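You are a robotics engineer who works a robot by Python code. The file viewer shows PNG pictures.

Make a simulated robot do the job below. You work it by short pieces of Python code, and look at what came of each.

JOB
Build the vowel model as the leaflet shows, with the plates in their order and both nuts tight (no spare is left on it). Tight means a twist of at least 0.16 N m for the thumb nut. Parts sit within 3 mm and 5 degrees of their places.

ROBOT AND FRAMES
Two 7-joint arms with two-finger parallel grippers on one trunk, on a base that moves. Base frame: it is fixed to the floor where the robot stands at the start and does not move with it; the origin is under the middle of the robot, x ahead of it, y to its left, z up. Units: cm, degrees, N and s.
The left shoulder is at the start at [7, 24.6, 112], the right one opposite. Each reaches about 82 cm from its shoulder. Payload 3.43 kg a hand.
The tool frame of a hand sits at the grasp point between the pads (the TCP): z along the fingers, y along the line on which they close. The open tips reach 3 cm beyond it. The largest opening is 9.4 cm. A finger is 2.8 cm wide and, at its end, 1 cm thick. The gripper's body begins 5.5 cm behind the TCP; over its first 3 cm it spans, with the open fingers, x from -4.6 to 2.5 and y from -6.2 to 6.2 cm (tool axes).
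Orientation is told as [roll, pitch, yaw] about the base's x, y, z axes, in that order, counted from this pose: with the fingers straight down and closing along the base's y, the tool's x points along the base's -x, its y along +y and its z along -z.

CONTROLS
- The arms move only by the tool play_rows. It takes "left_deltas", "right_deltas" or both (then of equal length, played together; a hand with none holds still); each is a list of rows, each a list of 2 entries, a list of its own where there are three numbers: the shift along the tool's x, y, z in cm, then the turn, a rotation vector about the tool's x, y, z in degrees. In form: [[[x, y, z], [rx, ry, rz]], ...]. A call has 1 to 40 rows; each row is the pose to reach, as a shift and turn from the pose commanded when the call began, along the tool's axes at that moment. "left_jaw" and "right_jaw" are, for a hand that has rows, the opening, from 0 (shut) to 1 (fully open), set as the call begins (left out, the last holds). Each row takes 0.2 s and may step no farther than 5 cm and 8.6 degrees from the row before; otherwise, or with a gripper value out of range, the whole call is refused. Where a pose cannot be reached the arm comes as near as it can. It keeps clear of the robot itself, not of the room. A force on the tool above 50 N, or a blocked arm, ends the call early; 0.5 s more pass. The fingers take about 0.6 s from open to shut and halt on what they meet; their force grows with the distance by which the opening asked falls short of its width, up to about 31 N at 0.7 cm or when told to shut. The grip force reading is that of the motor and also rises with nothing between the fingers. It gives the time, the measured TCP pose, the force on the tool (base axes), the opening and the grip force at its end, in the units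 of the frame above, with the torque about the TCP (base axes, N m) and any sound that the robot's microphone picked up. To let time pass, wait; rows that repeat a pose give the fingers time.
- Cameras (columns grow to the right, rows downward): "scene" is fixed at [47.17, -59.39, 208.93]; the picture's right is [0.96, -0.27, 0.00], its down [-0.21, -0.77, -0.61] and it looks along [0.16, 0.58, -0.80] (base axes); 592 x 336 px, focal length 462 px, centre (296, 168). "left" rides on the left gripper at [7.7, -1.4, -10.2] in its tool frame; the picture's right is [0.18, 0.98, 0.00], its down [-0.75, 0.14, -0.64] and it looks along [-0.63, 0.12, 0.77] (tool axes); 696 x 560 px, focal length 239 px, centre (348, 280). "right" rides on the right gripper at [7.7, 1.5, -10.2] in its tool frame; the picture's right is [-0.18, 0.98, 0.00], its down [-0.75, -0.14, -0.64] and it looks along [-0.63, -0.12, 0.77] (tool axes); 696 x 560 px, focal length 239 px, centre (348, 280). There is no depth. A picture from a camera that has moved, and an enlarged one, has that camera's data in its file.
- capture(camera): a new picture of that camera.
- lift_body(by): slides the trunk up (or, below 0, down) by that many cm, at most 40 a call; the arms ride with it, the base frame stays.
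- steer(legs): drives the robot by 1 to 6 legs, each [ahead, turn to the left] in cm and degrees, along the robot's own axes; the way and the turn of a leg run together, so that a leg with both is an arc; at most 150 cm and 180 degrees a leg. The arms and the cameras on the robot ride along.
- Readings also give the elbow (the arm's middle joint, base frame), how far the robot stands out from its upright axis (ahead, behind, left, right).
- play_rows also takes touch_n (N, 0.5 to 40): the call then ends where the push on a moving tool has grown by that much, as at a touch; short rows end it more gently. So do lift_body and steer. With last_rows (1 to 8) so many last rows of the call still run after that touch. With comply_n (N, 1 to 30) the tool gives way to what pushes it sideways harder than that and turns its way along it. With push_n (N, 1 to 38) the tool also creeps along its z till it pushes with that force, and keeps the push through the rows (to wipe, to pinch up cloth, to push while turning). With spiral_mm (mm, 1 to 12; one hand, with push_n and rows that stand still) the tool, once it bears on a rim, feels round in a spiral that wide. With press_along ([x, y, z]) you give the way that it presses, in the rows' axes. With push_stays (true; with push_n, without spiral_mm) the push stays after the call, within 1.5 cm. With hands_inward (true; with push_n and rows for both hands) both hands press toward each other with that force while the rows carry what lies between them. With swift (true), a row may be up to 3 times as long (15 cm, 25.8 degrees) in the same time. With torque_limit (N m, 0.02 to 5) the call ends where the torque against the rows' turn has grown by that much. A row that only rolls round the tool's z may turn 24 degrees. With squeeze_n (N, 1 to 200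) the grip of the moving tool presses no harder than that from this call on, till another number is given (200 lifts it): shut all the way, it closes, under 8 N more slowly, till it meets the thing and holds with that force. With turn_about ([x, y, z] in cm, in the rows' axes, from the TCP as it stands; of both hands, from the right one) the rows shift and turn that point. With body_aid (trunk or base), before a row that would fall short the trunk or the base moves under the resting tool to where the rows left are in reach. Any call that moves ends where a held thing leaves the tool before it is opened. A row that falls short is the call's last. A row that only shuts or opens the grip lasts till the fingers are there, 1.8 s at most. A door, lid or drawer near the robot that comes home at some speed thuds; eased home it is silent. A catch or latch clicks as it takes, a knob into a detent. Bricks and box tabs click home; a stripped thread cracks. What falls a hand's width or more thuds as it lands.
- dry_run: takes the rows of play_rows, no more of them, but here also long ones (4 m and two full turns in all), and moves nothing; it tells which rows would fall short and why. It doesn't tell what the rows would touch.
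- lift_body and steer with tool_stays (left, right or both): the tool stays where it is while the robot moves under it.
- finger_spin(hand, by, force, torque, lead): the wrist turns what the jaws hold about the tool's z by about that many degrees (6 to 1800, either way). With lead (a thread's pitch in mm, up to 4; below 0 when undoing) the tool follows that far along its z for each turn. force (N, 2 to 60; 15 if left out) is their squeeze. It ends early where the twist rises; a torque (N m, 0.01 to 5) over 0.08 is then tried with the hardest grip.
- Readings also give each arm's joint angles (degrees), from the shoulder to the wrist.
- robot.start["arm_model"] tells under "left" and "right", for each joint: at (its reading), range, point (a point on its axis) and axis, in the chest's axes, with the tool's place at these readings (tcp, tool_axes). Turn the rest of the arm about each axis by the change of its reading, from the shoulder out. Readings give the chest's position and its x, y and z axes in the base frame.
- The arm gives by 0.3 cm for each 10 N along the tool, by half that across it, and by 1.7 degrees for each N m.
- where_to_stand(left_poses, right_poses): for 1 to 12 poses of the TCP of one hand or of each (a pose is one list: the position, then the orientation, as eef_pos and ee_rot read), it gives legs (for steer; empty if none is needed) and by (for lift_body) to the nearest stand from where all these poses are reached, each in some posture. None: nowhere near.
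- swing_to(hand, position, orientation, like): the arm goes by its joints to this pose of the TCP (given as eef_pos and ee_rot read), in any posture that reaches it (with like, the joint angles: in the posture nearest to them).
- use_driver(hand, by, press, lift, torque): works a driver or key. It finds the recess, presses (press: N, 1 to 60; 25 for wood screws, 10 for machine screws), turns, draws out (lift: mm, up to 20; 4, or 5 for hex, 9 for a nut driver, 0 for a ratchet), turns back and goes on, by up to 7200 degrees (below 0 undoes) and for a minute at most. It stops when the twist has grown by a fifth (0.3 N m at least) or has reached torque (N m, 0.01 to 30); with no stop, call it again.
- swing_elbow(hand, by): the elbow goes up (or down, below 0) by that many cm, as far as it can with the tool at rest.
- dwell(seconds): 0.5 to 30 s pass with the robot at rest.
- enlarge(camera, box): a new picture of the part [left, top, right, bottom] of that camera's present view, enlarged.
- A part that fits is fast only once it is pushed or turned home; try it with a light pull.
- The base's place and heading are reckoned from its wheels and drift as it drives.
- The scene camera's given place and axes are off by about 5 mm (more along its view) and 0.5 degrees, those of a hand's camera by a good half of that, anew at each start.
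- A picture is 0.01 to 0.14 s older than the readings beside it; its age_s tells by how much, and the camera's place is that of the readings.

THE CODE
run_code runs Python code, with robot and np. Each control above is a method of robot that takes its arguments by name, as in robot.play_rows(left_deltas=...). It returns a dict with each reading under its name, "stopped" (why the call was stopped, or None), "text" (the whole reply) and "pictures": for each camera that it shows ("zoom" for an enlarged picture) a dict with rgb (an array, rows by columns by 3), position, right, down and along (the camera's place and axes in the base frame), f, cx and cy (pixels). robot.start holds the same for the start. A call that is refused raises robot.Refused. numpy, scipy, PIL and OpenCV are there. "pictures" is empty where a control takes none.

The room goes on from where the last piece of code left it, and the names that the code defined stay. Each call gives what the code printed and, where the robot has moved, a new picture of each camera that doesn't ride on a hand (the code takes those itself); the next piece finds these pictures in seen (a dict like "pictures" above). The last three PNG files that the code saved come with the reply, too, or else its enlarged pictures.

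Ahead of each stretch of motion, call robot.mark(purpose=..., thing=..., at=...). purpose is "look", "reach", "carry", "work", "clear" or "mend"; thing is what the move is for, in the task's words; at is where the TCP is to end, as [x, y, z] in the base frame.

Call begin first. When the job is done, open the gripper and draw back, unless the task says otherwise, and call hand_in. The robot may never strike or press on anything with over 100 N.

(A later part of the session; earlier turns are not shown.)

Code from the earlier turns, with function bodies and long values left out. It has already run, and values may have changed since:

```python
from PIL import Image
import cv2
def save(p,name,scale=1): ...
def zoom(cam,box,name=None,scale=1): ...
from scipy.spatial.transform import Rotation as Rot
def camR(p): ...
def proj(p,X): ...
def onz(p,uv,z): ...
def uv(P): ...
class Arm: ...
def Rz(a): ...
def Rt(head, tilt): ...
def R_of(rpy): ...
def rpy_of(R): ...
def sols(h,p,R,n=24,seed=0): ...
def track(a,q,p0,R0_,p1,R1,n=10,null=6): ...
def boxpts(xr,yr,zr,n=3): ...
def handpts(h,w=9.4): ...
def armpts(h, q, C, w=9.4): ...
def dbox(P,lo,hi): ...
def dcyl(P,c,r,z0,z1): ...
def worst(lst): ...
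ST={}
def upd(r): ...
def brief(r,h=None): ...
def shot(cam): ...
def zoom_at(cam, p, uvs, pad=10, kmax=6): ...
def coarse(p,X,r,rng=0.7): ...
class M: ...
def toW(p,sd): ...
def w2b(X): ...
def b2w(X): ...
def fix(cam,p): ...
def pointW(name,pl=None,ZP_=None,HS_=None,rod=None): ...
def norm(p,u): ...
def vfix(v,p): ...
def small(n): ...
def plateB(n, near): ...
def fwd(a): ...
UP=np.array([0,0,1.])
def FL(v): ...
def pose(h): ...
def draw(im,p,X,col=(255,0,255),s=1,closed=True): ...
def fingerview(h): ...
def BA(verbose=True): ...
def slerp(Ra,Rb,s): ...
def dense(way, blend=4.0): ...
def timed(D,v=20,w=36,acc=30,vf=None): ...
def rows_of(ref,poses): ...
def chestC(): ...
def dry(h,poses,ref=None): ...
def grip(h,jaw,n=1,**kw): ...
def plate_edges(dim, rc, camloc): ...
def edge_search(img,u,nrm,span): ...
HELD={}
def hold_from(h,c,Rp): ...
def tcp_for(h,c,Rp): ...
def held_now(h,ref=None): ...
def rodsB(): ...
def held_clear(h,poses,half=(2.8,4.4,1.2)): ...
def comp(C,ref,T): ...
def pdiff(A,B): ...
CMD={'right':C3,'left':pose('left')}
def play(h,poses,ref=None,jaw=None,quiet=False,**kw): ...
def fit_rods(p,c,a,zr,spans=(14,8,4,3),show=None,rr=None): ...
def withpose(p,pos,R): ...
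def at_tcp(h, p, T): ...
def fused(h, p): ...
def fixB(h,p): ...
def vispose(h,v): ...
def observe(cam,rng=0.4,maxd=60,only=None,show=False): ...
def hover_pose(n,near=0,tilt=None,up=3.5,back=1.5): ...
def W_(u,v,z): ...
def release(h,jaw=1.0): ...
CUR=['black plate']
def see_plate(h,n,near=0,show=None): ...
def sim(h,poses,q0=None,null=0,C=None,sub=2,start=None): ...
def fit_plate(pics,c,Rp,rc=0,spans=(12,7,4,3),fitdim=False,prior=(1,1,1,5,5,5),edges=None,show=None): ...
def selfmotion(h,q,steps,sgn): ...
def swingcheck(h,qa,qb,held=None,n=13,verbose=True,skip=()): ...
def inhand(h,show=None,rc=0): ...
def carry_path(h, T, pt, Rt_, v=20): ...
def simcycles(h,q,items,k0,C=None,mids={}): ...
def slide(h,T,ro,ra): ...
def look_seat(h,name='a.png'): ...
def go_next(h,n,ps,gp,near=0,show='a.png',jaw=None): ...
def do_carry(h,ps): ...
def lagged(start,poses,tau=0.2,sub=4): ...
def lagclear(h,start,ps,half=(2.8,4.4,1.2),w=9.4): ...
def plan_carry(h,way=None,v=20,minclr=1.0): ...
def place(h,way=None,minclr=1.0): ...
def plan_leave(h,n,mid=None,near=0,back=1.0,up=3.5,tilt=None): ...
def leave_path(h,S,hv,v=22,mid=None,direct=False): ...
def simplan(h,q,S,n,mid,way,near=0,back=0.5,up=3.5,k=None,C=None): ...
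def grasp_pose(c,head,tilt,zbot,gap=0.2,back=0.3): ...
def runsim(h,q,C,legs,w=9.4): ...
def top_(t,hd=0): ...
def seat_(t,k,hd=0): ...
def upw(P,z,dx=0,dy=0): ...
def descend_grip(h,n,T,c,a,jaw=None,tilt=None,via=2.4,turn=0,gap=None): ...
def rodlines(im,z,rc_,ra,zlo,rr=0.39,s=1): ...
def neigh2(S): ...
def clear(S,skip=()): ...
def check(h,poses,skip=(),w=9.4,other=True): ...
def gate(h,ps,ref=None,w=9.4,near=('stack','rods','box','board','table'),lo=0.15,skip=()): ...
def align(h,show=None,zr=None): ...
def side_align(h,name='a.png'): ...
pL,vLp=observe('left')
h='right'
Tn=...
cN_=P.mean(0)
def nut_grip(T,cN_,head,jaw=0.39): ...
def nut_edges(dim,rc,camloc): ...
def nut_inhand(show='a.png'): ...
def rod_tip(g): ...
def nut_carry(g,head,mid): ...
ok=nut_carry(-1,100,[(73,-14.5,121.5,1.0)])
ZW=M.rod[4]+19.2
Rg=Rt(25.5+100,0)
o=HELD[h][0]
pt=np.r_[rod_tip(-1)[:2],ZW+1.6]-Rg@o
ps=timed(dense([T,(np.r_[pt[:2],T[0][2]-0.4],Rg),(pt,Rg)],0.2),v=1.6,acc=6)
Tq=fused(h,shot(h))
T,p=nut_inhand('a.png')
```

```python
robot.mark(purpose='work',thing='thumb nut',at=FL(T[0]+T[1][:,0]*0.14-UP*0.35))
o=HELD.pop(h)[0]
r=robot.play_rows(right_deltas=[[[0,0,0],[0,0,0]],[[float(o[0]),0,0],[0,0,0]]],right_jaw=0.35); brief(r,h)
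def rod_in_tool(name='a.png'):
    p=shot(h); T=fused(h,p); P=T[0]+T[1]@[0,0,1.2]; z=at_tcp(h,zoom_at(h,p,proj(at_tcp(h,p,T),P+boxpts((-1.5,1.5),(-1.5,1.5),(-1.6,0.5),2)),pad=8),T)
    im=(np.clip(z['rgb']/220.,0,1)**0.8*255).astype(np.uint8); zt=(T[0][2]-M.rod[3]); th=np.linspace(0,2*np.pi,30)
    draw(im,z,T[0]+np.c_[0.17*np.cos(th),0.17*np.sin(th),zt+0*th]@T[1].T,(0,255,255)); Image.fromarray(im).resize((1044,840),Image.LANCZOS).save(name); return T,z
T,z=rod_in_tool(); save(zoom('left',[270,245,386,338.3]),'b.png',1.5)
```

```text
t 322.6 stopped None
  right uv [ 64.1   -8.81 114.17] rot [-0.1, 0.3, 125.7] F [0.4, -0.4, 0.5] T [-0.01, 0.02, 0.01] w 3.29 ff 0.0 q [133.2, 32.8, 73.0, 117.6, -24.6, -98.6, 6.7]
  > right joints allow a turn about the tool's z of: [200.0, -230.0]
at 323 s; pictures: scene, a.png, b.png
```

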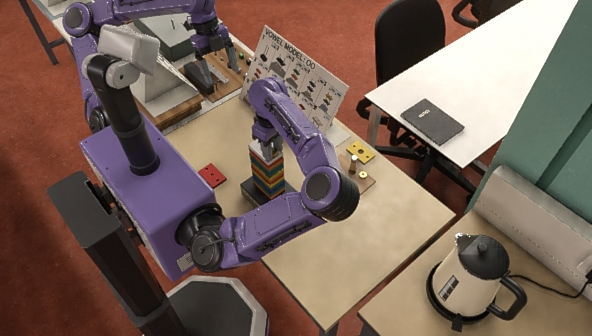

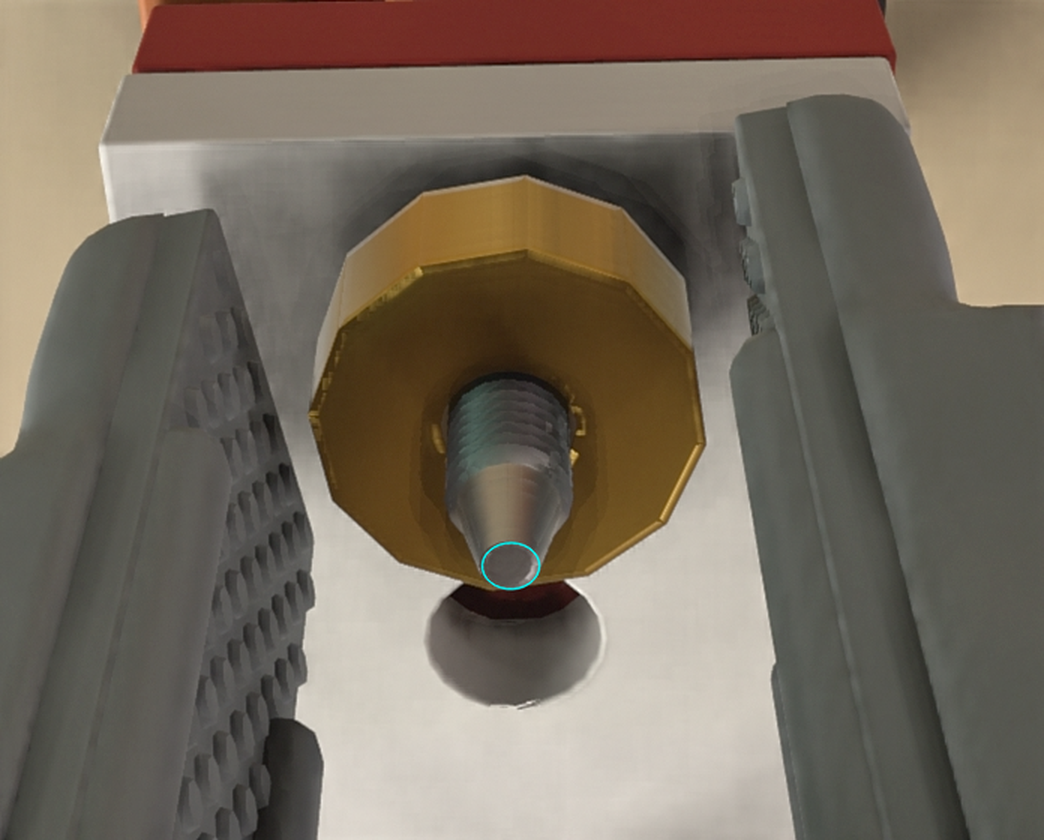

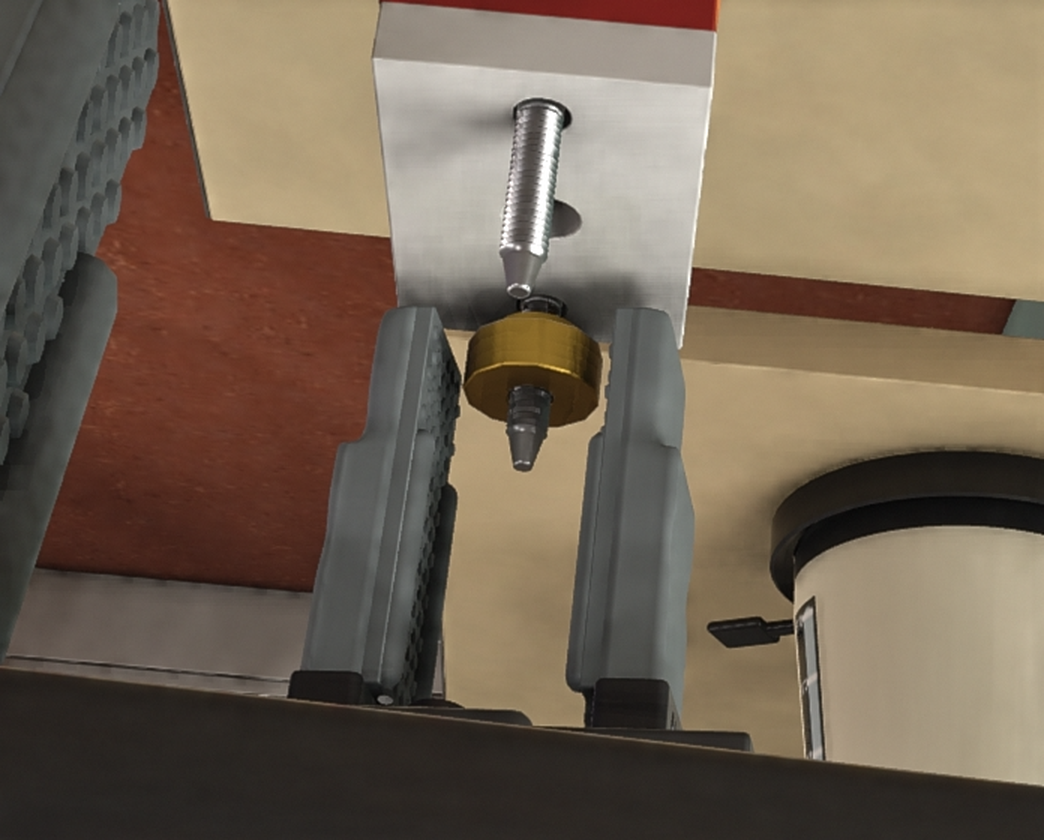

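```python
r=robot.finger_spin(hand='right',by=1500,lead=1.25,torque=0.24); upd(r); print(r['text'])
save(zoom('left',[270,245,386,338.3]),'b.png',1.5); T,z=rod_in_tool()
```

```text
time_s: 389.0
left_eef_pos: [52.41, 43.28, 124.55]
left_ee_rot: [0.0, -19.9, -69.4]
left_force: [-0.1, 0.0, 0.7]
left_mean force: [-0.07, 0.1, 0.15]
left_torque: [0.02, 0.02, -0.02]
left_gripper_width: 7.55
left_finger_force: 0.0
left_joint angles: [154.4, 58.9, 57.3, 112.8, -4.8, -106.4, -11.4]
left_elbow: [19.35, 59.58, 133.74]
right_eef_pos: [61.5, 19.75, 113.83]
right_ee_rot: [-0.2, -0.4, -54.5]
right_force: [0.4, 0.2, 0.3]
right_mean force: [-0.04, 0.15, -0.97]
right_torque: [-0.02, 0.02, 0.0]
right_gripper_width: 3.93
right_finger_force: 0.1
right_joint angles: [169.6, 7.6, 38.1, 117.6, 4.9, -70.6, 144.1]
right_elbow: [50.35, -8.34, 147.29]
trunk travel left (down, up): [-77.2, 6.8]
robot x, y, heading: [25.85, 9.1, 25.6]
stands out: [44.6, 27.2, 55.8, 33.8]
chest position: [25.87, 9.47, 119.16]
chest axes: [[0.9023, 0.4311, -0.0002], [-0.4311, 0.9023, 0.0], [0.0002, 0.0001, 1.0]]
fingers rolled: 1260.0
strokes: 8
at 389 s; pictures: scene, b.png, a.png
```

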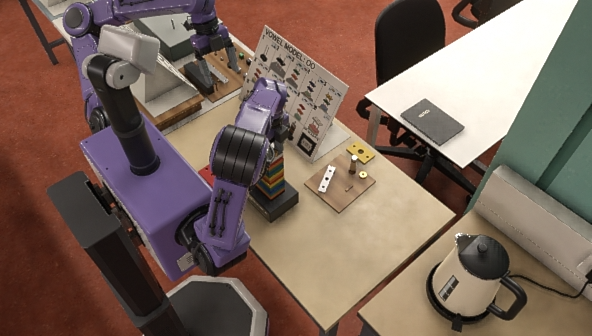

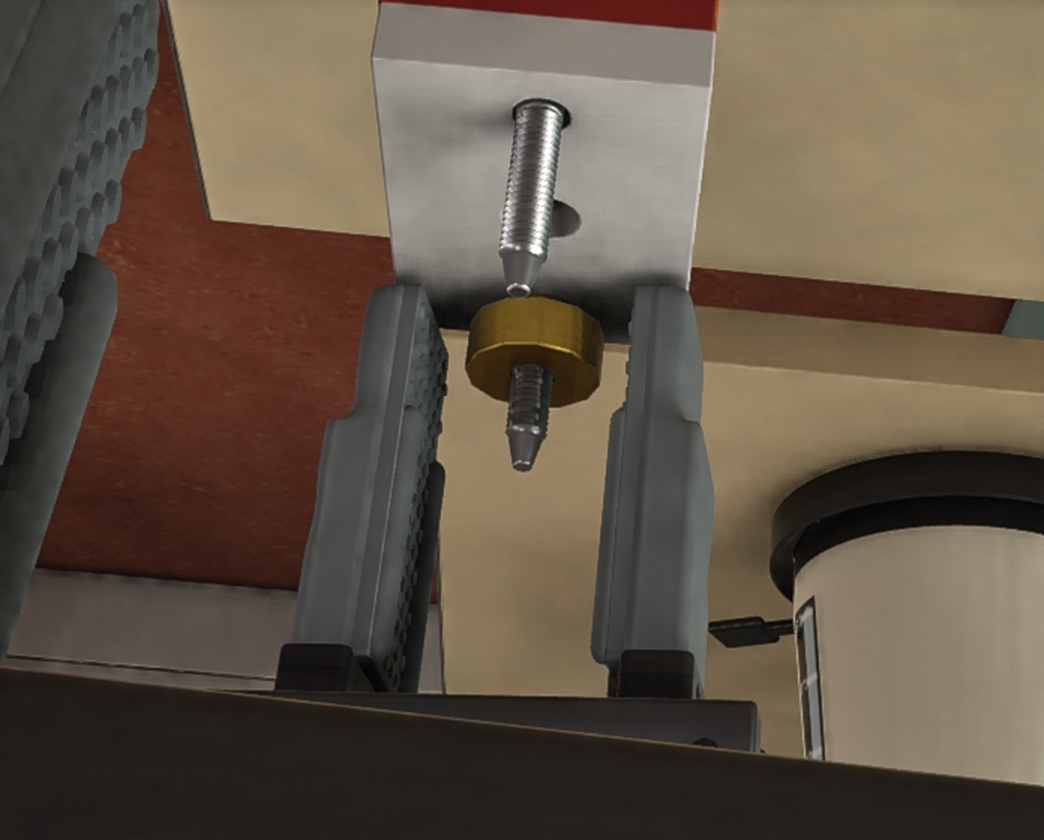

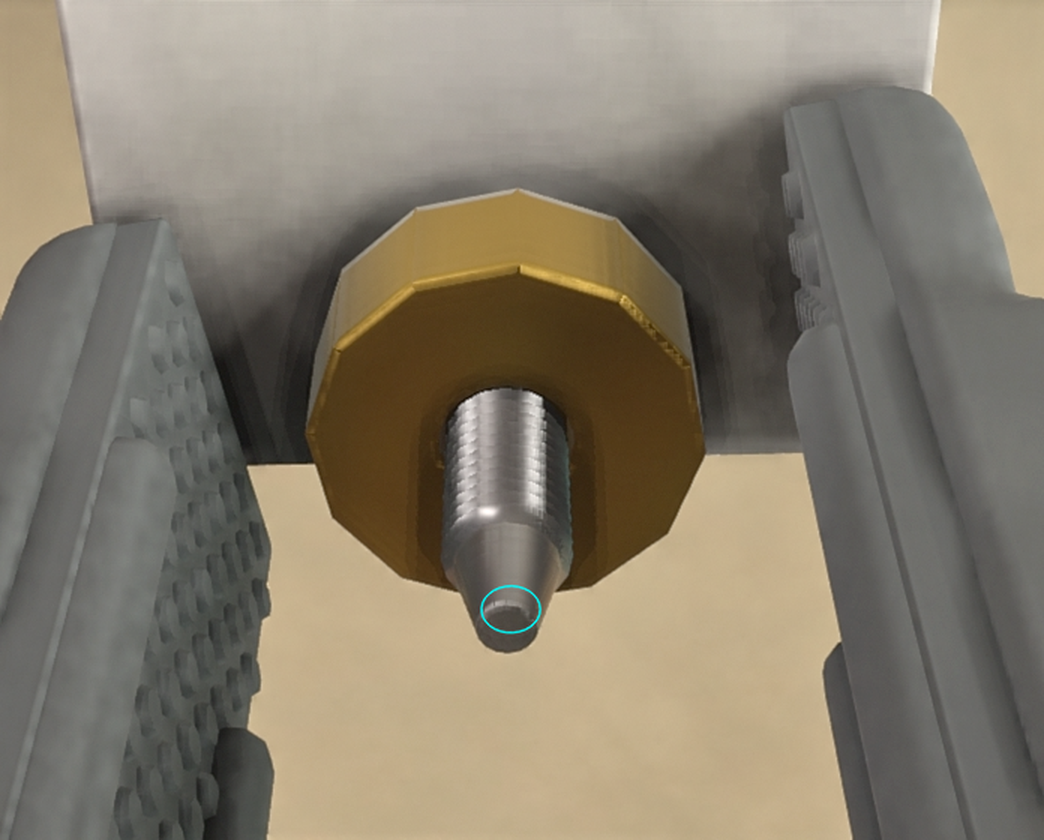

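```python
print({k:v for k,v in r.items() if not k.startswith(('left','right','text','pictures'))})
def nut_height(g,show='c.png'):
    # fit the nut's outline in the parked left camera; the rod's tip gives the reference
    p=shot('left'); q=vfix(vLp,withpose(p,vLp['p']['position'],camR(vLp['p']))); tip=pointW('tip'+('a' if g>0 else 'b'))
    z=zoom_at('left',p,proj(q,np.array([tip,tip-UP*3.5])),pad=12); z=vfix(vLp,withpose(z,vLp['p']['position'],camR(vLp['p'])))
    u=proj(z,tip-UP*1.7); x0_,y0_=int(u[0]-110),int(u[1]-110); s=4
    im=cv2.resize((np.clip(z['rgb']/220.,0,1)**0.7*255).astype(np.uint8),None,fx=s,fy=s,interpolation=cv2.INTER_CUBIC); th=np.linspace(0,2*np.pi,50); circ=np.c_[np.cos(th),np.sin(th),0*th]
    ZW=M.rod[4]+19.2
    draw(im,z,tip+0.17*circ,(0,255,255),s=s); draw(im,z,np.r_[tip[:2],ZW+1.6]+1.28*circ,s=s); draw(im,z,np.r_[tip[:2],ZW+0.6]+1.28*circ,(0,255,0),s=s)
    Image.fromarray(im[y0_*s:(y0_+220)*s,x0_*s:(x0_+220)*s]).save(show)
nut_height(-1)
print(selfmotion('right',np.array(ST['right_joint angles']),10,1).round())
```

```text
{'stopped': None, 'time_s': 389.0, 'trunk travel left (down, up)': [-77.2, 6.8], 'robot x, y, heading': [25.85, 9.1, 25.6], 'stands out': [44.6, 27.2, 55.8, 33.8], 'chest position': [25.87, 9.47, 119.16], 'chest axes': [[0.9023, 0.4311, -0.0002], [-0.4311, 0.9023, 0.0], [0.0002, 0.0001, 1.0]], 'fingers rolled': 1260.0, 'strokes': 8}
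[[166.  12.  41. 118.  -0. -72. 150.  43. -31. 147.   0.]
 [163.  15.  44. 118.  -5. -75. 155.  45. -33. 146.   0.]
 [159.  19.  48. 118. -10. -77. 161.  46. -35. 145.   0.]
 [154.  22.  52. 118. -14. -81. 166.  48. -36. 144.   0.]
 [150.  25.  56. 118. -17. -84. 171.  49. -37. 142.   0.]
 [150.  25.  56. 118. -17. -84. 171.  49. -37. 142.   0.]
 [150.  25.  56. 118. -17. -84. 171.  49. -37. 142.   0.]
 [150.  25.  56. 118. -17. -84. 171.  49. -37. 142.   0.]
 [150.  25.  56. 118. -17. -84. 171.  49. -37. 142.   0.]
 [150.  25.  56. 118. -17. -84. 171.  49. -37. 142.   0.]]
at 389 s; pictures: c.png
```

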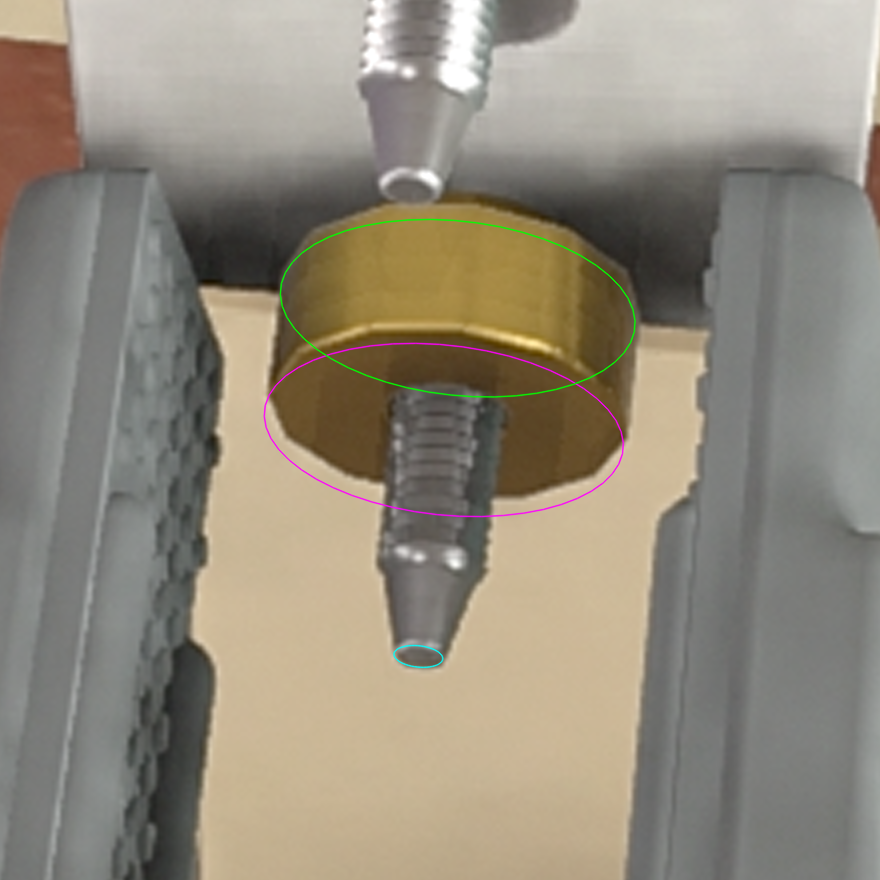

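```python
r=robot.finger_spin(hand='right',by=540,lead=1.25,torque=0.24); upd(r); brief(r,'right'); print({k:v for k,v in r.items() if not k.startswith(('left','text','pictures','chest'))})
nut_height(-1); T,z=rod_in_tool()
```

```text
t 418.4 stopped the twist at the wrist rose to the torque asked for
  right uv [ 63.99  -8.76 113.59] rot [-0.1, 0.4, 105.9] F [-0.4, 1.3, -0.4] T [0.02, 0.0, -0.01] w 3.94 ff 0.1 q [143.6, 28.7, 62.1, 118.0, -21.3, -88.6, 16.8]
  > fingers rolled: 181.0
  > strokes: 4
  > stopped: the twist at the wrist rose to the torque asked for
{'stopped': 'the twist at the wrist rose to the torque asked for', 'time_s': 418.4, 'right_eef_pos': [61.53, 19.64, 113.59], 'right_ee_rot': [-0.1, 0.4, 105.9], 'right_force': [-0.4, 1.3, -0.4], 'right_mean force': [-0.06, 0.12, 0.16], 'right_torque': [0.02, 0.0, -0.01], 'right_gripper_width': 3.94, 'right_finger_force': 0.1, 'right_joint angles': [143.6, 28.7, 62.1, 118.0, -21.3, -88.6, 16.8], 'right_elbow': [62.99, -12.76, 140.0], 'trunk travel left (down, up)': [-77.2, 6.8], 'robot x, y, heading': [25.85, 9.1, 25.6], 'stands out': [44.6, 27.2, 55.8, 43.4], 'fingers rolled': 181.0, 'strokes': 4}
at 418 s; pictures: scene, c.png, a.png
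```

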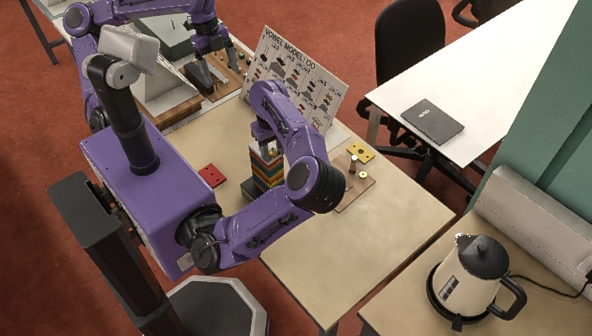

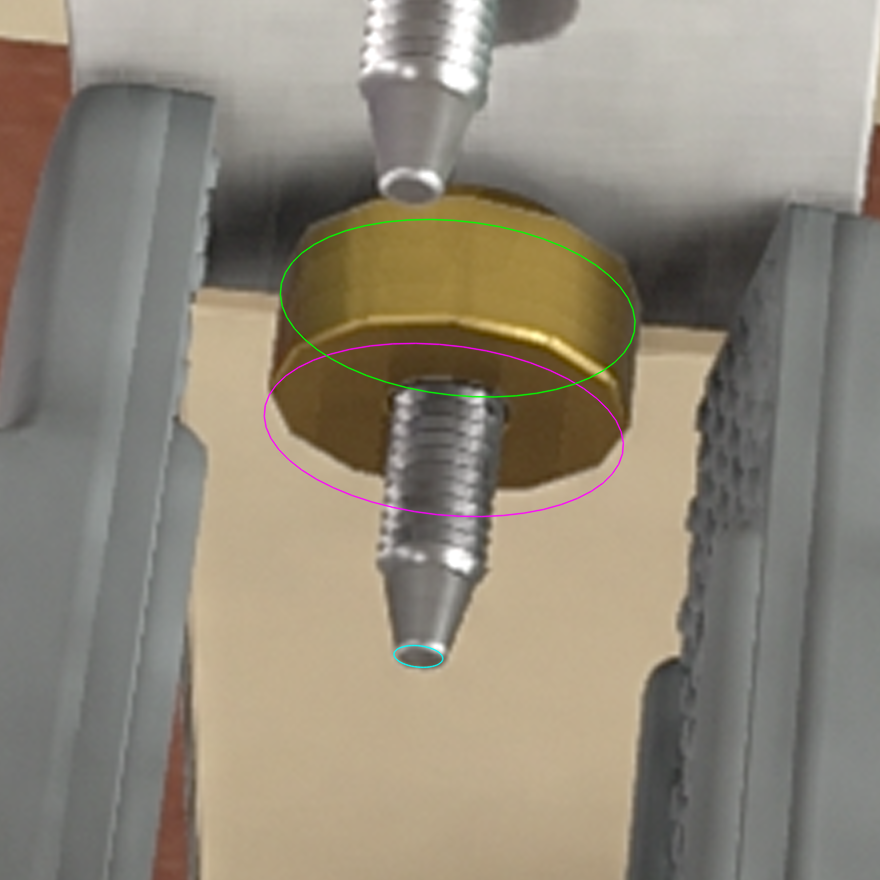

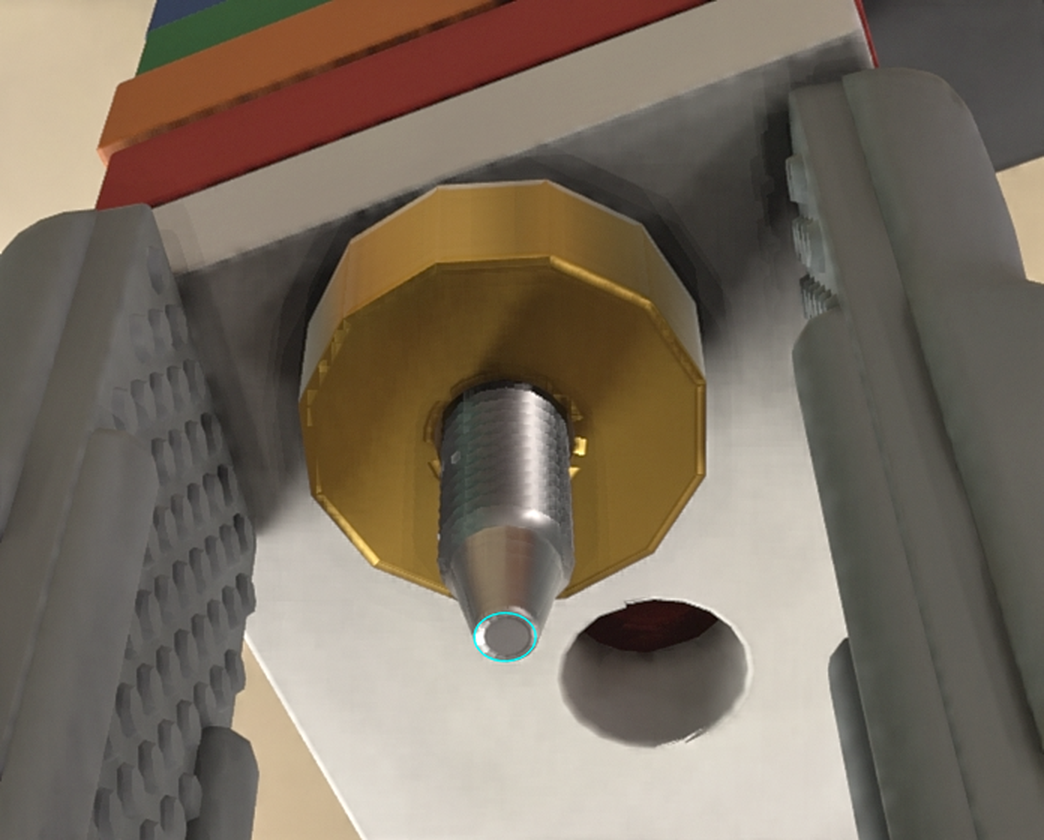

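```python
h='right'; S=fused(h,shot(h)); CMD[h]=S; n2=np.r_[W_(92.35,-19.32,0)[:2],87.39]; RN=Rt(25.5+97,0); gN=(n2+UP*1.75,RN); hvN=(gN[0]+UP*4.5,RN)
ps=timed(dense([S,(S[0]+UP*6.5,S[1],2.5),(W_(80,-17,116),RN,8),(hvN[0]+UP*7,RN,4),hvN]),v=22)
w1,dm=check(h,ps[2:],w=3.9); print([worst([clear(np.c_[uv(p+handpts(h,3.9)@R.T),np.zeros(len(handpts(h)))],skip=('table',))]) for p,R in lagged(S,ps)[4::6]]); Q,E=sim(h,ps+[gN]); print(Q[-1].round(),E.max())
r=robot.dry_run(right_deltas=rows_of(S,ps+[gN])); print(r['text'])
if 'every row' in r['text'] and w1.get('mic',9)>0.8 and w1.get('rods',9)>0.8 and dm>3:
    robot.mark(purpose='reach',thing='second thumb nut',at=FL(gN[0])); r=play(h,ps)
    pR=shot(h); save(pR,'a.png',1.5); Tn=fused(h,pR); zn=at_tcp(h,zoom_at(h,pR,proj(at_tcp(h,pR,Tn),n2+boxpts((-1.5,1.5),(-1.5,1.5),(-1.6,0),2)),pad=10),Tn); save(zn,'b.png',1.5)
```

```text
check right 13 rows {'mic': 1.6, 'rods': 2.2, 'board': 3.1, 'stack': 5.1, 'table': 5.7} other arm 18.7 margin 22 err 0.01
[{'stack': 0.4, 'rods': 1.4}, {'rods': 1.4, 'stack': 2.6}, {'rods': 1.4, 'stack': 4.8}, {'rods': 4.7, 'stack': 4.8}, {'stack': 8.3}, {}, {}, {'mic': 6.1}, {'mic': 2.2, 'board': 7.6}, {'mic': 1.6, 'board': 4.5}, {'mic': 1.6, 'board': 3.4}]
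[ 91.  15.  61.  48. -45. -83. -44.] 0.0071652677643468604
every row is in reach
t 421.9 stopped None
  right uv [ 92.4  -19.29  93.82] rot [0.0, -0.2, 122.4] F [-0.2, -0.1, -0.2] T [-0.06, 0.02, -0.04] w 3.94 ff 0.1 q [96.3, 17.0, 61.6, 51.6, -42.4, -87.4, -41.4]
  > right joints allow a turn about the tool's z of: [240.0, -140.0]
   miss [0.05 0.03 0.18] [ 0.2   0.02 -0.1 ] vs cmd [0.05 0.03 0.18] [ 0.2   0.02 -0.1 ]
at 422 s; pictures: scene, a.png, b.png
```

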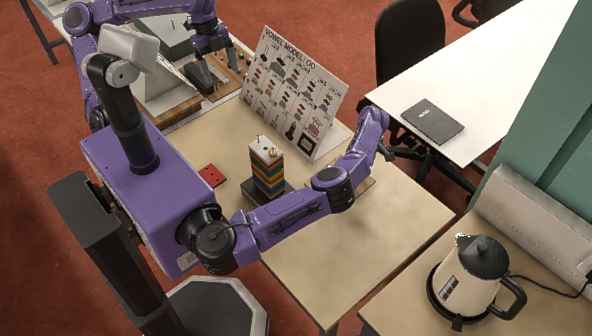

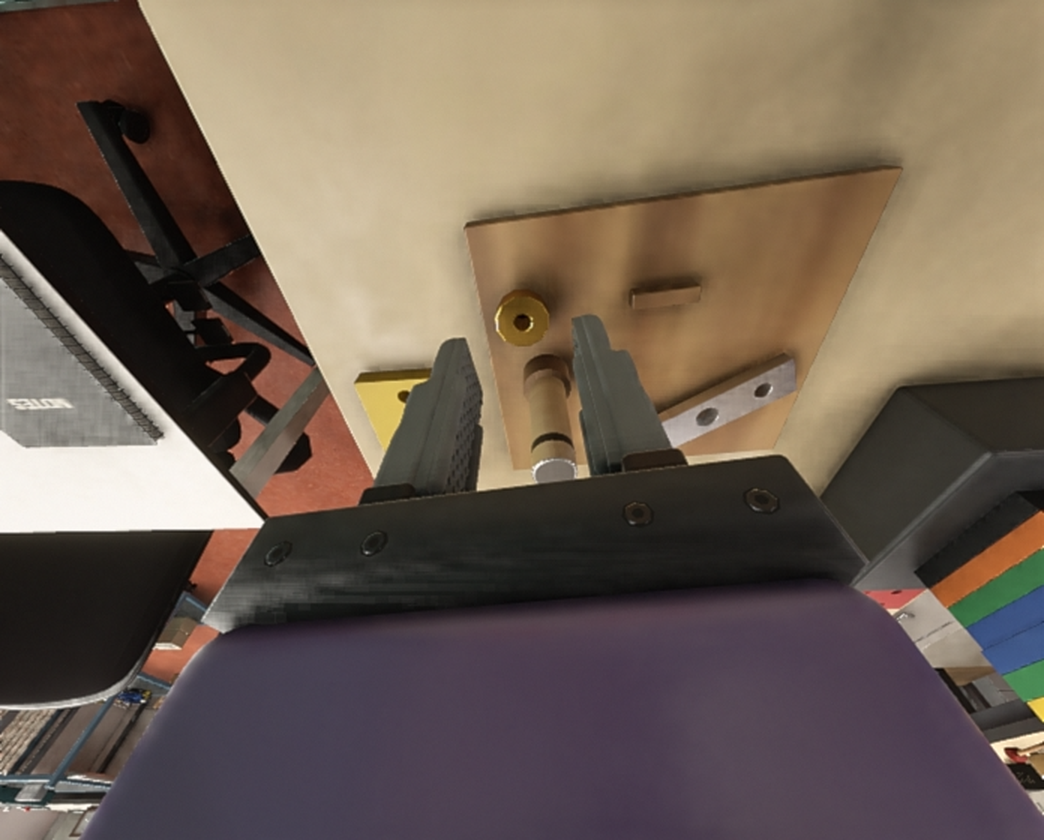

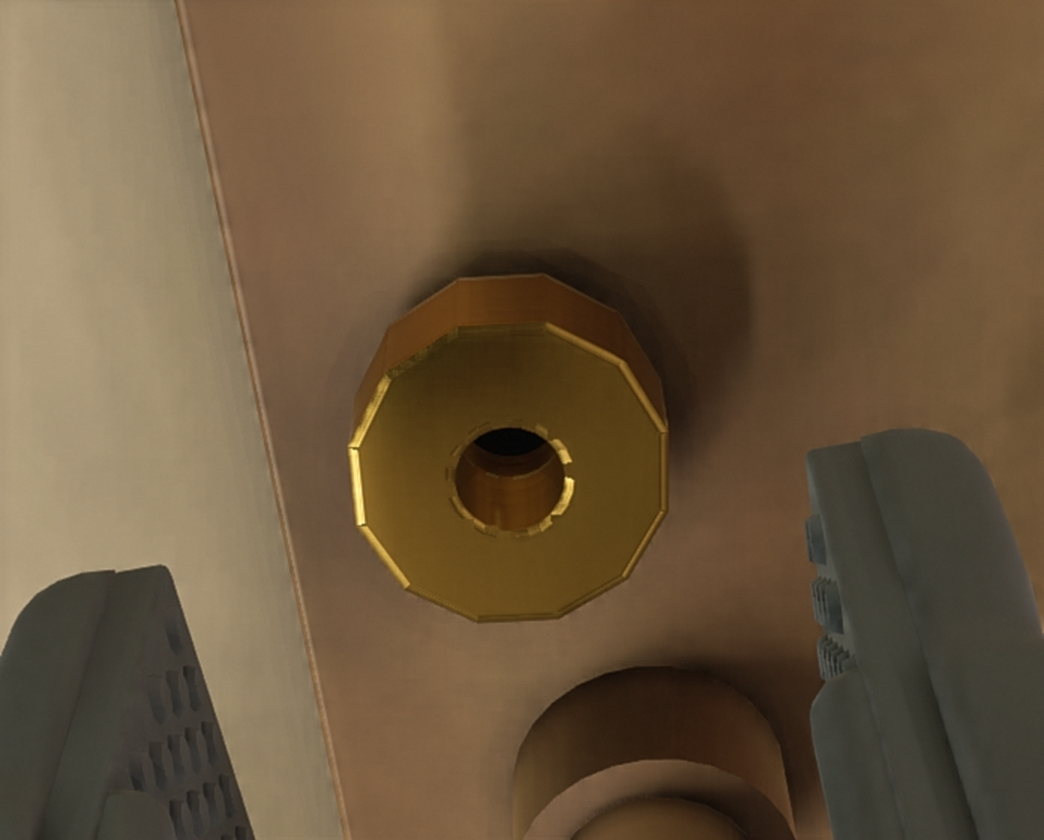

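```python
tc=np.array([(457,326),(547,322),(624,361),(668,431),(668,511),(628,578),(560,617),(478,622),(405,588),(358,526),(349,447),(385,375)])/1.5
P=onz(zn,tc,87.39); cN_=P.mean(0); d=P-cN_; ang=(np.degrees(np.arctan2(d[:,1],d[:,0]))-25.5+15)%30-15; print(uv(cN_),np.linalg.norm(d,axis=1).round(2),ang.round(1))
head=float(np.mean(ang))+105; print(head)
zM=at_tcp(h,zoom(h,[310,222,426,315.3+4]),Tn); save(zM,'b.png',1.5); zM_T=Tn
gq=(np.r_[cN_[:2],87.39+1.75],Rt(25.5+head,0)); print(worst([clear(np.c_[uv(gq[0]+handpts(h,3.9)@gq[1].T),np.zeros(len(handpts(h)))],skip=('table','board'))]))
CUR[0]='second thumb nut'
ok=nut_grip(Tn,cN_,head,jaw=None)
if ok: T,p=nut_inhand()
```

```text
[ 92.386 -19.265  87.39 ] [1.3  1.3  1.3  1.3  1.29 1.3  1.29 1.3  1.29 1.3  1.3  1.29] [14.4 13.9 14.1 14.1 13.9 14.2 14.8 14.1 13.8 14.2 14.2 14.7]
119.19468204864565
{'mic': 0.8}
t 424.3 stopped None
  right uv [ 92.49 -19.25  89.16] rot [0.2, -0.1, 144.7] F [0.0, -0.1, -0.4] T [0.0, -0.01, 0.01] w 3.94 ff 0.0 q [91.0, 15.1, 63.2, 47.2, -45.7, -85.1, -65.9]
  > right joints allow a turn about the tool's z of: [260.0, -110.0]
   miss [0.11 0.01 0.02] [-0.01  0.22  0.01] vs cmd [0.08 0.   0.09] [ 0.12  0.24 -0.11]
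  grip 2.49 30.9 [0.9, 0.8, 0.3]
  nut in hand [0.02 0.01 1.64] [-0.08  0.02 -0.06] q 0.78
at 425 s; pictures: scene, b.png, a.png
```

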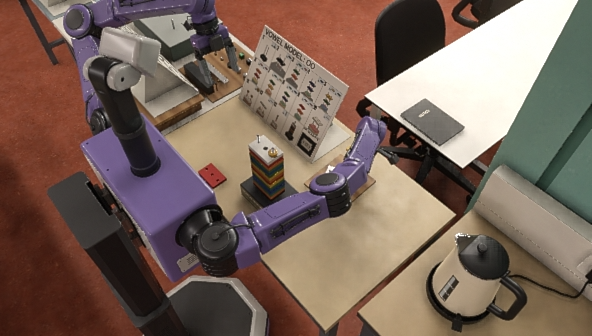

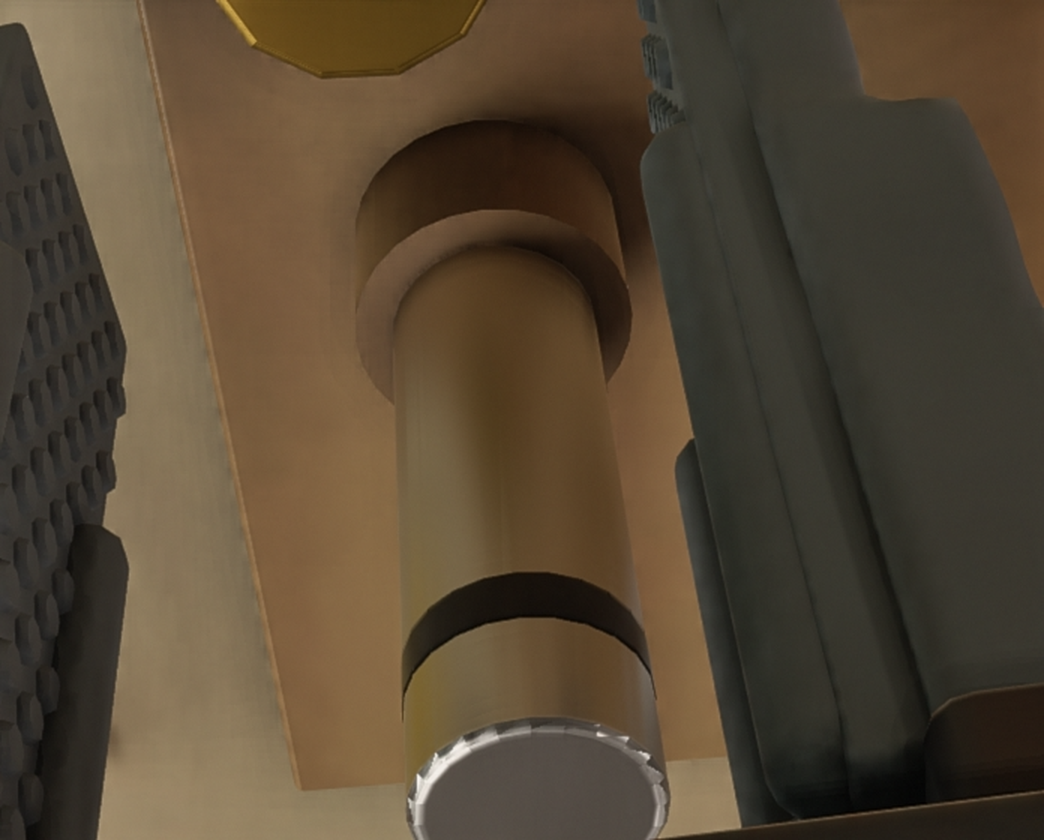

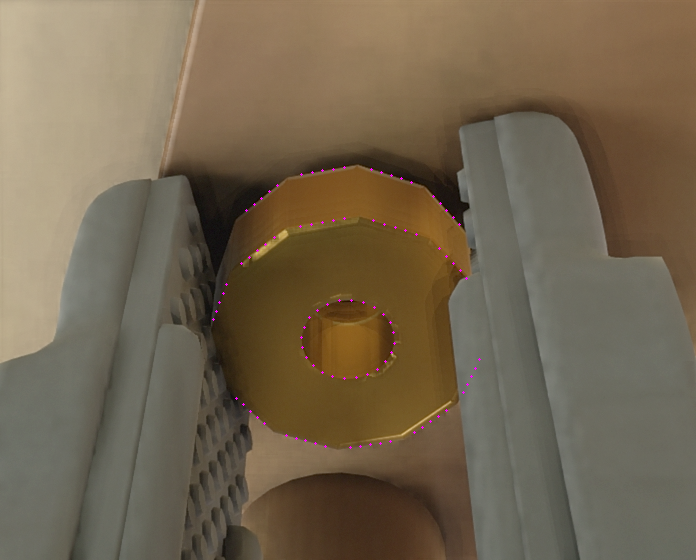

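```python
def nut_carry(g,head,mid,lift=8,bl=5):
    h='right'; T=fused(h,shot(h)); CMD[h]=T; Rg=Rt(25.5+head,0); o=HELD[h][0]; pt=rod_tip(g)+UP*(1.4+0.9)-Rg@o
    ps=timed(dense([T,(T[0]+UP*lift+W_(0,-0.5,0),T[1],bl)]+[(W_(*m[:3]),slerp(T[1],Rg,m[3]),6) for m in mid]+[(pt,Rg)]),v=20)
    w1,dm=check(h,ps[2:],w=2.5); w2=lagclear(h,T,ps,half=(1.3,1.3,1.4),w=2.5); print('  lagged',w2); r=robot.dry_run(right_deltas=rows_of(T,ps))
    ok='every row is in reach' in r['text'] and dm>3 and w2.get('rods',9)>0.55 and w2.get('stack',9)>2 and w2.get('mic',9)>0.7 and all(v>2 for k,v in w1.items() if k in('leaflet','neigh','kettle','stack'))
    print('  ok',ok)
    if ok:
        robot.mark(purpose='carry',thing=CUR[0],at=FL(pt-UP*3.7)); r=play(h,ps)
    return ok
ok=nut_carry(1,100,[(72,-6,121.5,1.0)],lift=12,bl=4)
if ok:
    T,p=nut_inhand('c.png'); zt_=at_tcp(h,zoom(h,[200,70,500,311]),T); im=(np.clip(zt_['rgb']/240.,0,1)**0.9*255).astype(np.uint8); rc_,ra=rodsB(); rodlines(im,zt_,rc_,ra,M.rod[4]+19.2)
    Image.fromarray(im).resize((1044,840),Image.LANCZOS).save('a.png'); zl=zoom('left',[270,235,386,328.3]); save(zl,'b.png',1.5)
    print('nut-tip',uv(held_now(h,T)[0]-rod_tip(1)))
```

```text
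check right 15 rows {'rods': 1.2, 'mic': 1.4, 'board': 3.5, 'stack': 4.3, 'table': 6.1} other arm 12.2 margin 27 err 0.0
  lagged {'board': -1.3, 'mic': 0.7, 'rods': 0.9, 'stack': 4.3}
  ok False
at 425 s; pictures: scene
```

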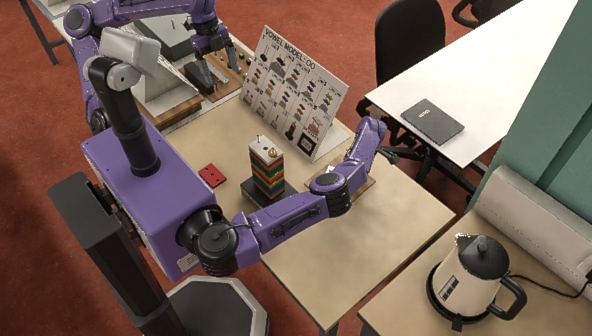

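```python
_clear1=clear
def clear(S,skip=()):
    o=_clear1(S,skip)
    if 'mic' in o:
        c_=(91.3,-15.5); o['mic']=float((np.minimum(dcyl(S[:,:3],c_,0.9,85,93.6),dcyl(S[:,:3],c_,1.3,85,87.8))-S[:,3]).min())
    return o
ok=nut_carry(1,100,[(72,-6,121.5,1.0)],lift=12,bl=4)
if ok:
    T,p=nut_inhand('c.png'); zt_=at_tcp(h,zoom(h,[200,70,500,311]),T); im=(np.clip(zt_['rgb']/240.,0,1)**0.9*255).astype(np.uint8); rc_,ra=rodsB(); rodlines(im,zt_,rc_,ra,M.rod[4]+19.2)
    Image.fromarray(im).resize((1044,840),Image.LANCZOS).save('a.png'); zl=zoom('left',[270,235,386,328.3]); save(zl,'b.png',1.5)
    print('nut-tip',uv(held_now(h,T)[0]-rod_tip(1)))
```

```text
check right 15 rows {'rods': 1.2, 'mic': 1.6, 'board': 3.5, 'stack': 4.3, 'table': 6.1} other arm 12.2 margin 27 err 0.0
  lagged {'board': -1.3, 'rods': 0.9, 'mic': 1.1, 'stack': 4.3}
  ok True
t 428.8 stopped None
  right uv [ 63.91  -2.36 117.92] rot [0.3, -0.2, 125.4] F [-1.0, 0.8, -0.4] T [-0.01, -0.03, -0.02] w 2.49 ff 31.6 q [143.3, 18.4, 69.2, 105.5, -12.1, -95.3, 1.5]
  > right joints allow a turn about the tool's z of: [200.0, -240.0]
   miss [ 0.11 -0.06  0.11] [ 0.15  0.33 -0.1 ] vs cmd [ 0.11 -0.06  0.11] [ 0.15  0.33 -0.1 ]
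  nut in hand [-0.01 -0.    1.66] [-0.07 -0.04  0.26] q 0.84
nut-tip [ 0.051 -0.053  2.408]
at 429 s; pictures: scene, c.png, a.png, b.png
```

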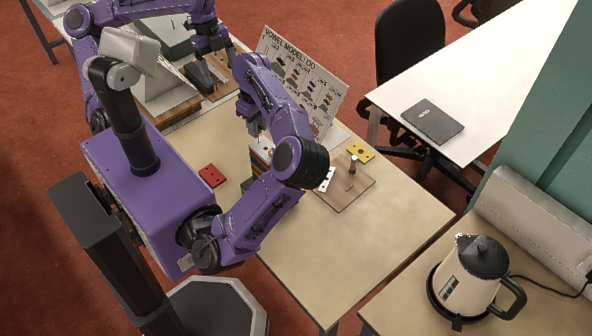

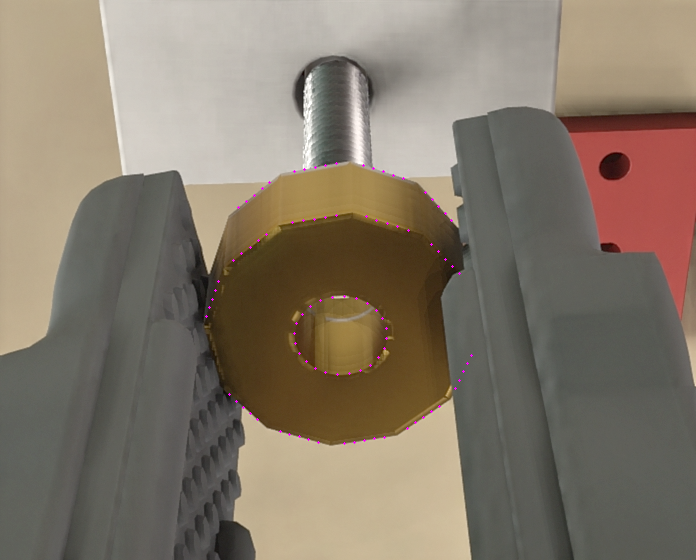

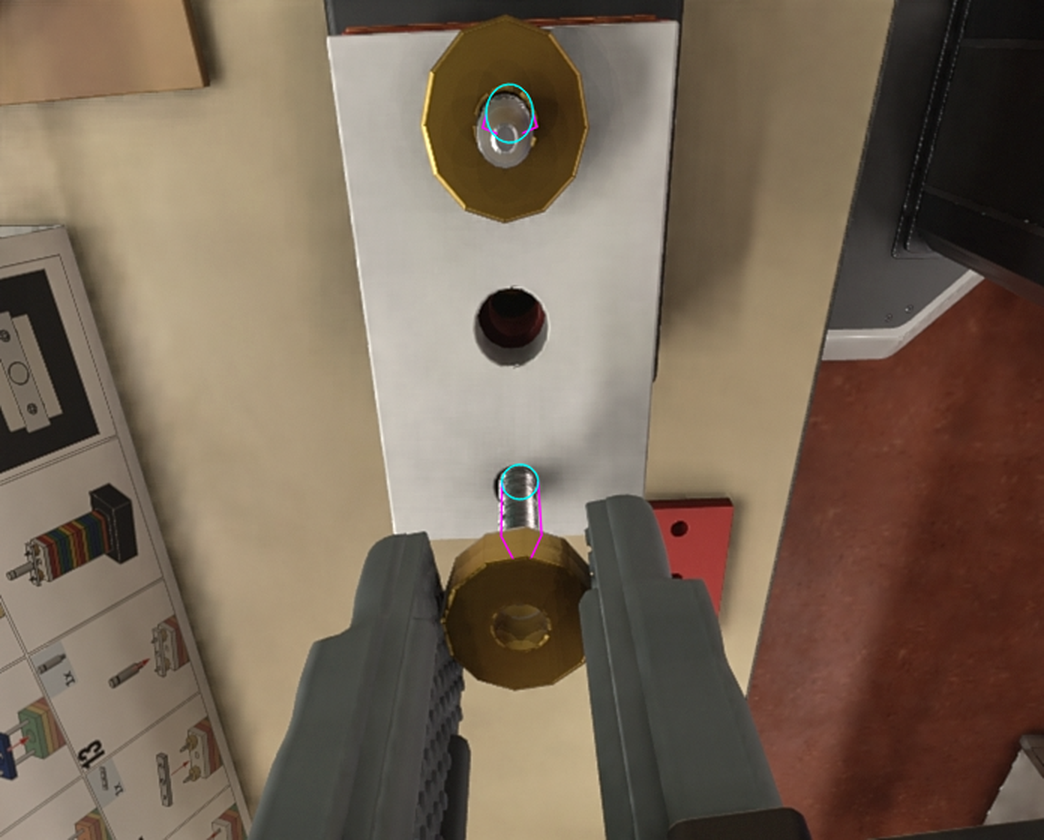

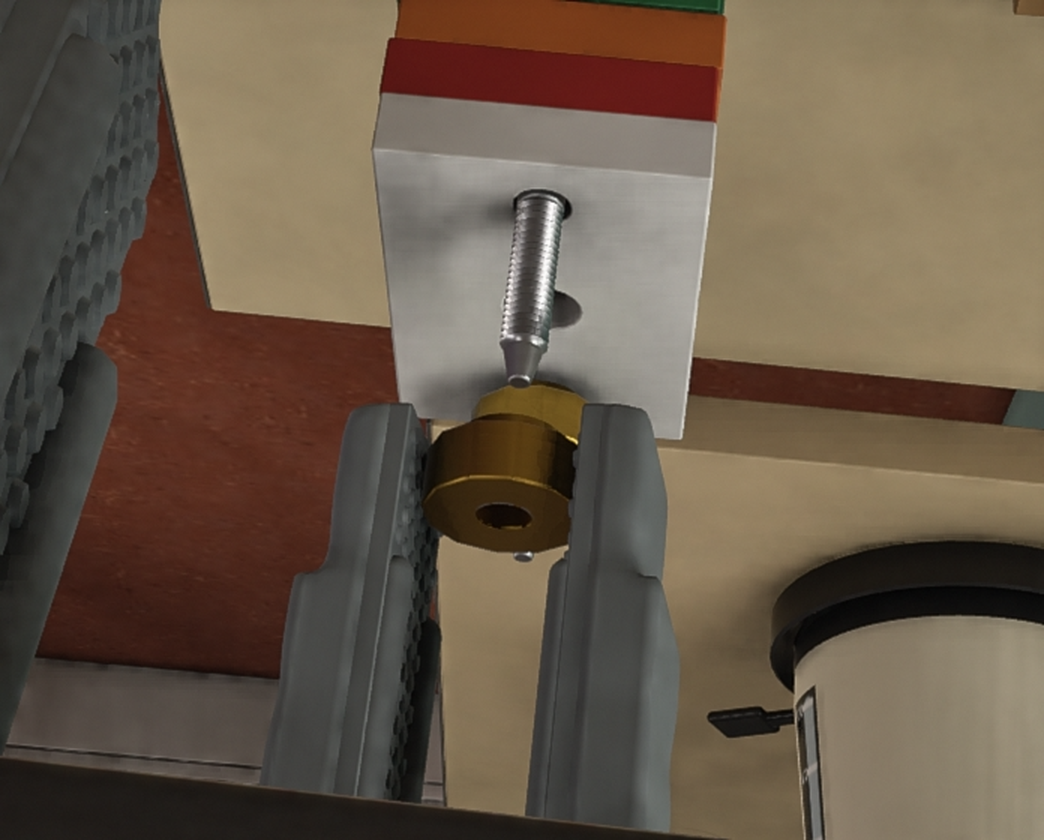

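```python
Rg=Rt(25.5+100,0); o=HELD[h][0]; pt=np.r_[(rod_tip(1)+W_(0.05,0,0))[:2],ZW+1.4+0.15]-Rg@o
ps=timed(dense([T,(np.r_[pt[:2],T[0][2]-0.4],Rg),(pt,Rg)],0.2),v=2.0,acc=6)
r=play(h,ps,T,touch_n=2.5); Tq=fused(h,shot(h)); gapn=held_now(h,Tq)[0][2]-1.4-ZW; print('nut bottom above plate',gapn)
T,p=nut_inhand('c.png')
if r['stopped'] and 0.3<gapn<0.8:
    o=HELD.pop(h)[0]; robot.mark(purpose='work',thing=CUR[0],at=FL(T[0]-UP*0.2))
    r=robot.play_rows(right_deltas=[[[0,0,0],[0,0,0]]]*2+[[[float(o[0]),0,-0.3],[0,0,0]]],right_jaw=0.35); brief(r,h)
T,z=rod_in_tool(); nut_height(1,'b.png')
```

```text
t 431.9 stopped stopped in row 13 (right hand): the force on the tool changed by as much as was asked; the commanded pose now lies on the row's line, as far along as the tool got
  right uv [ 63.83  -2.32 114.06] rot [-0.2, -0.1, 125.4] F [-1.9, 0.3, 0.5] T [-0.06, 0.12, -0.01] w 2.49 ff 31.5 q [141.0, 17.9, 67.1, 109.3, -18.3, -88.4, 0.7]
  > right joints allow a turn about the tool's z of: [200.0, -240.0]
  > stopped in row 13 (right hand): the force on the tool changed by as much as was asked; the commanded pose now lies on the row's line, as far along as the tool got
   miss [-0.03  0.01  0.35] [ 0.13 -0.18 -0.1 ] vs cmd [0. 0. 0.] [ 0. -0.  0.]
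nut bottom above plate 0.538757536019844
  nut in hand [0.   0.   1.65] [ 0.19  0.41 -0.19] q 0.78
t 433.2 stopped None
  right uv [ 63.82  -2.43 114.45] rot [-0.1, 0.0, 125.3] F [0.5, 0.7, -0.8] T [-0.01, 0.03, -0.02] w 3.3 ff 0.0 q [141.2, 17.9, 67.2, 108.9, -17.8, -88.9, 0.7]
  > right joints allow a turn about the tool's z of: [200.0, -240.0]
at 433 s; pictures: scene, c.png, a.png, b.png
```

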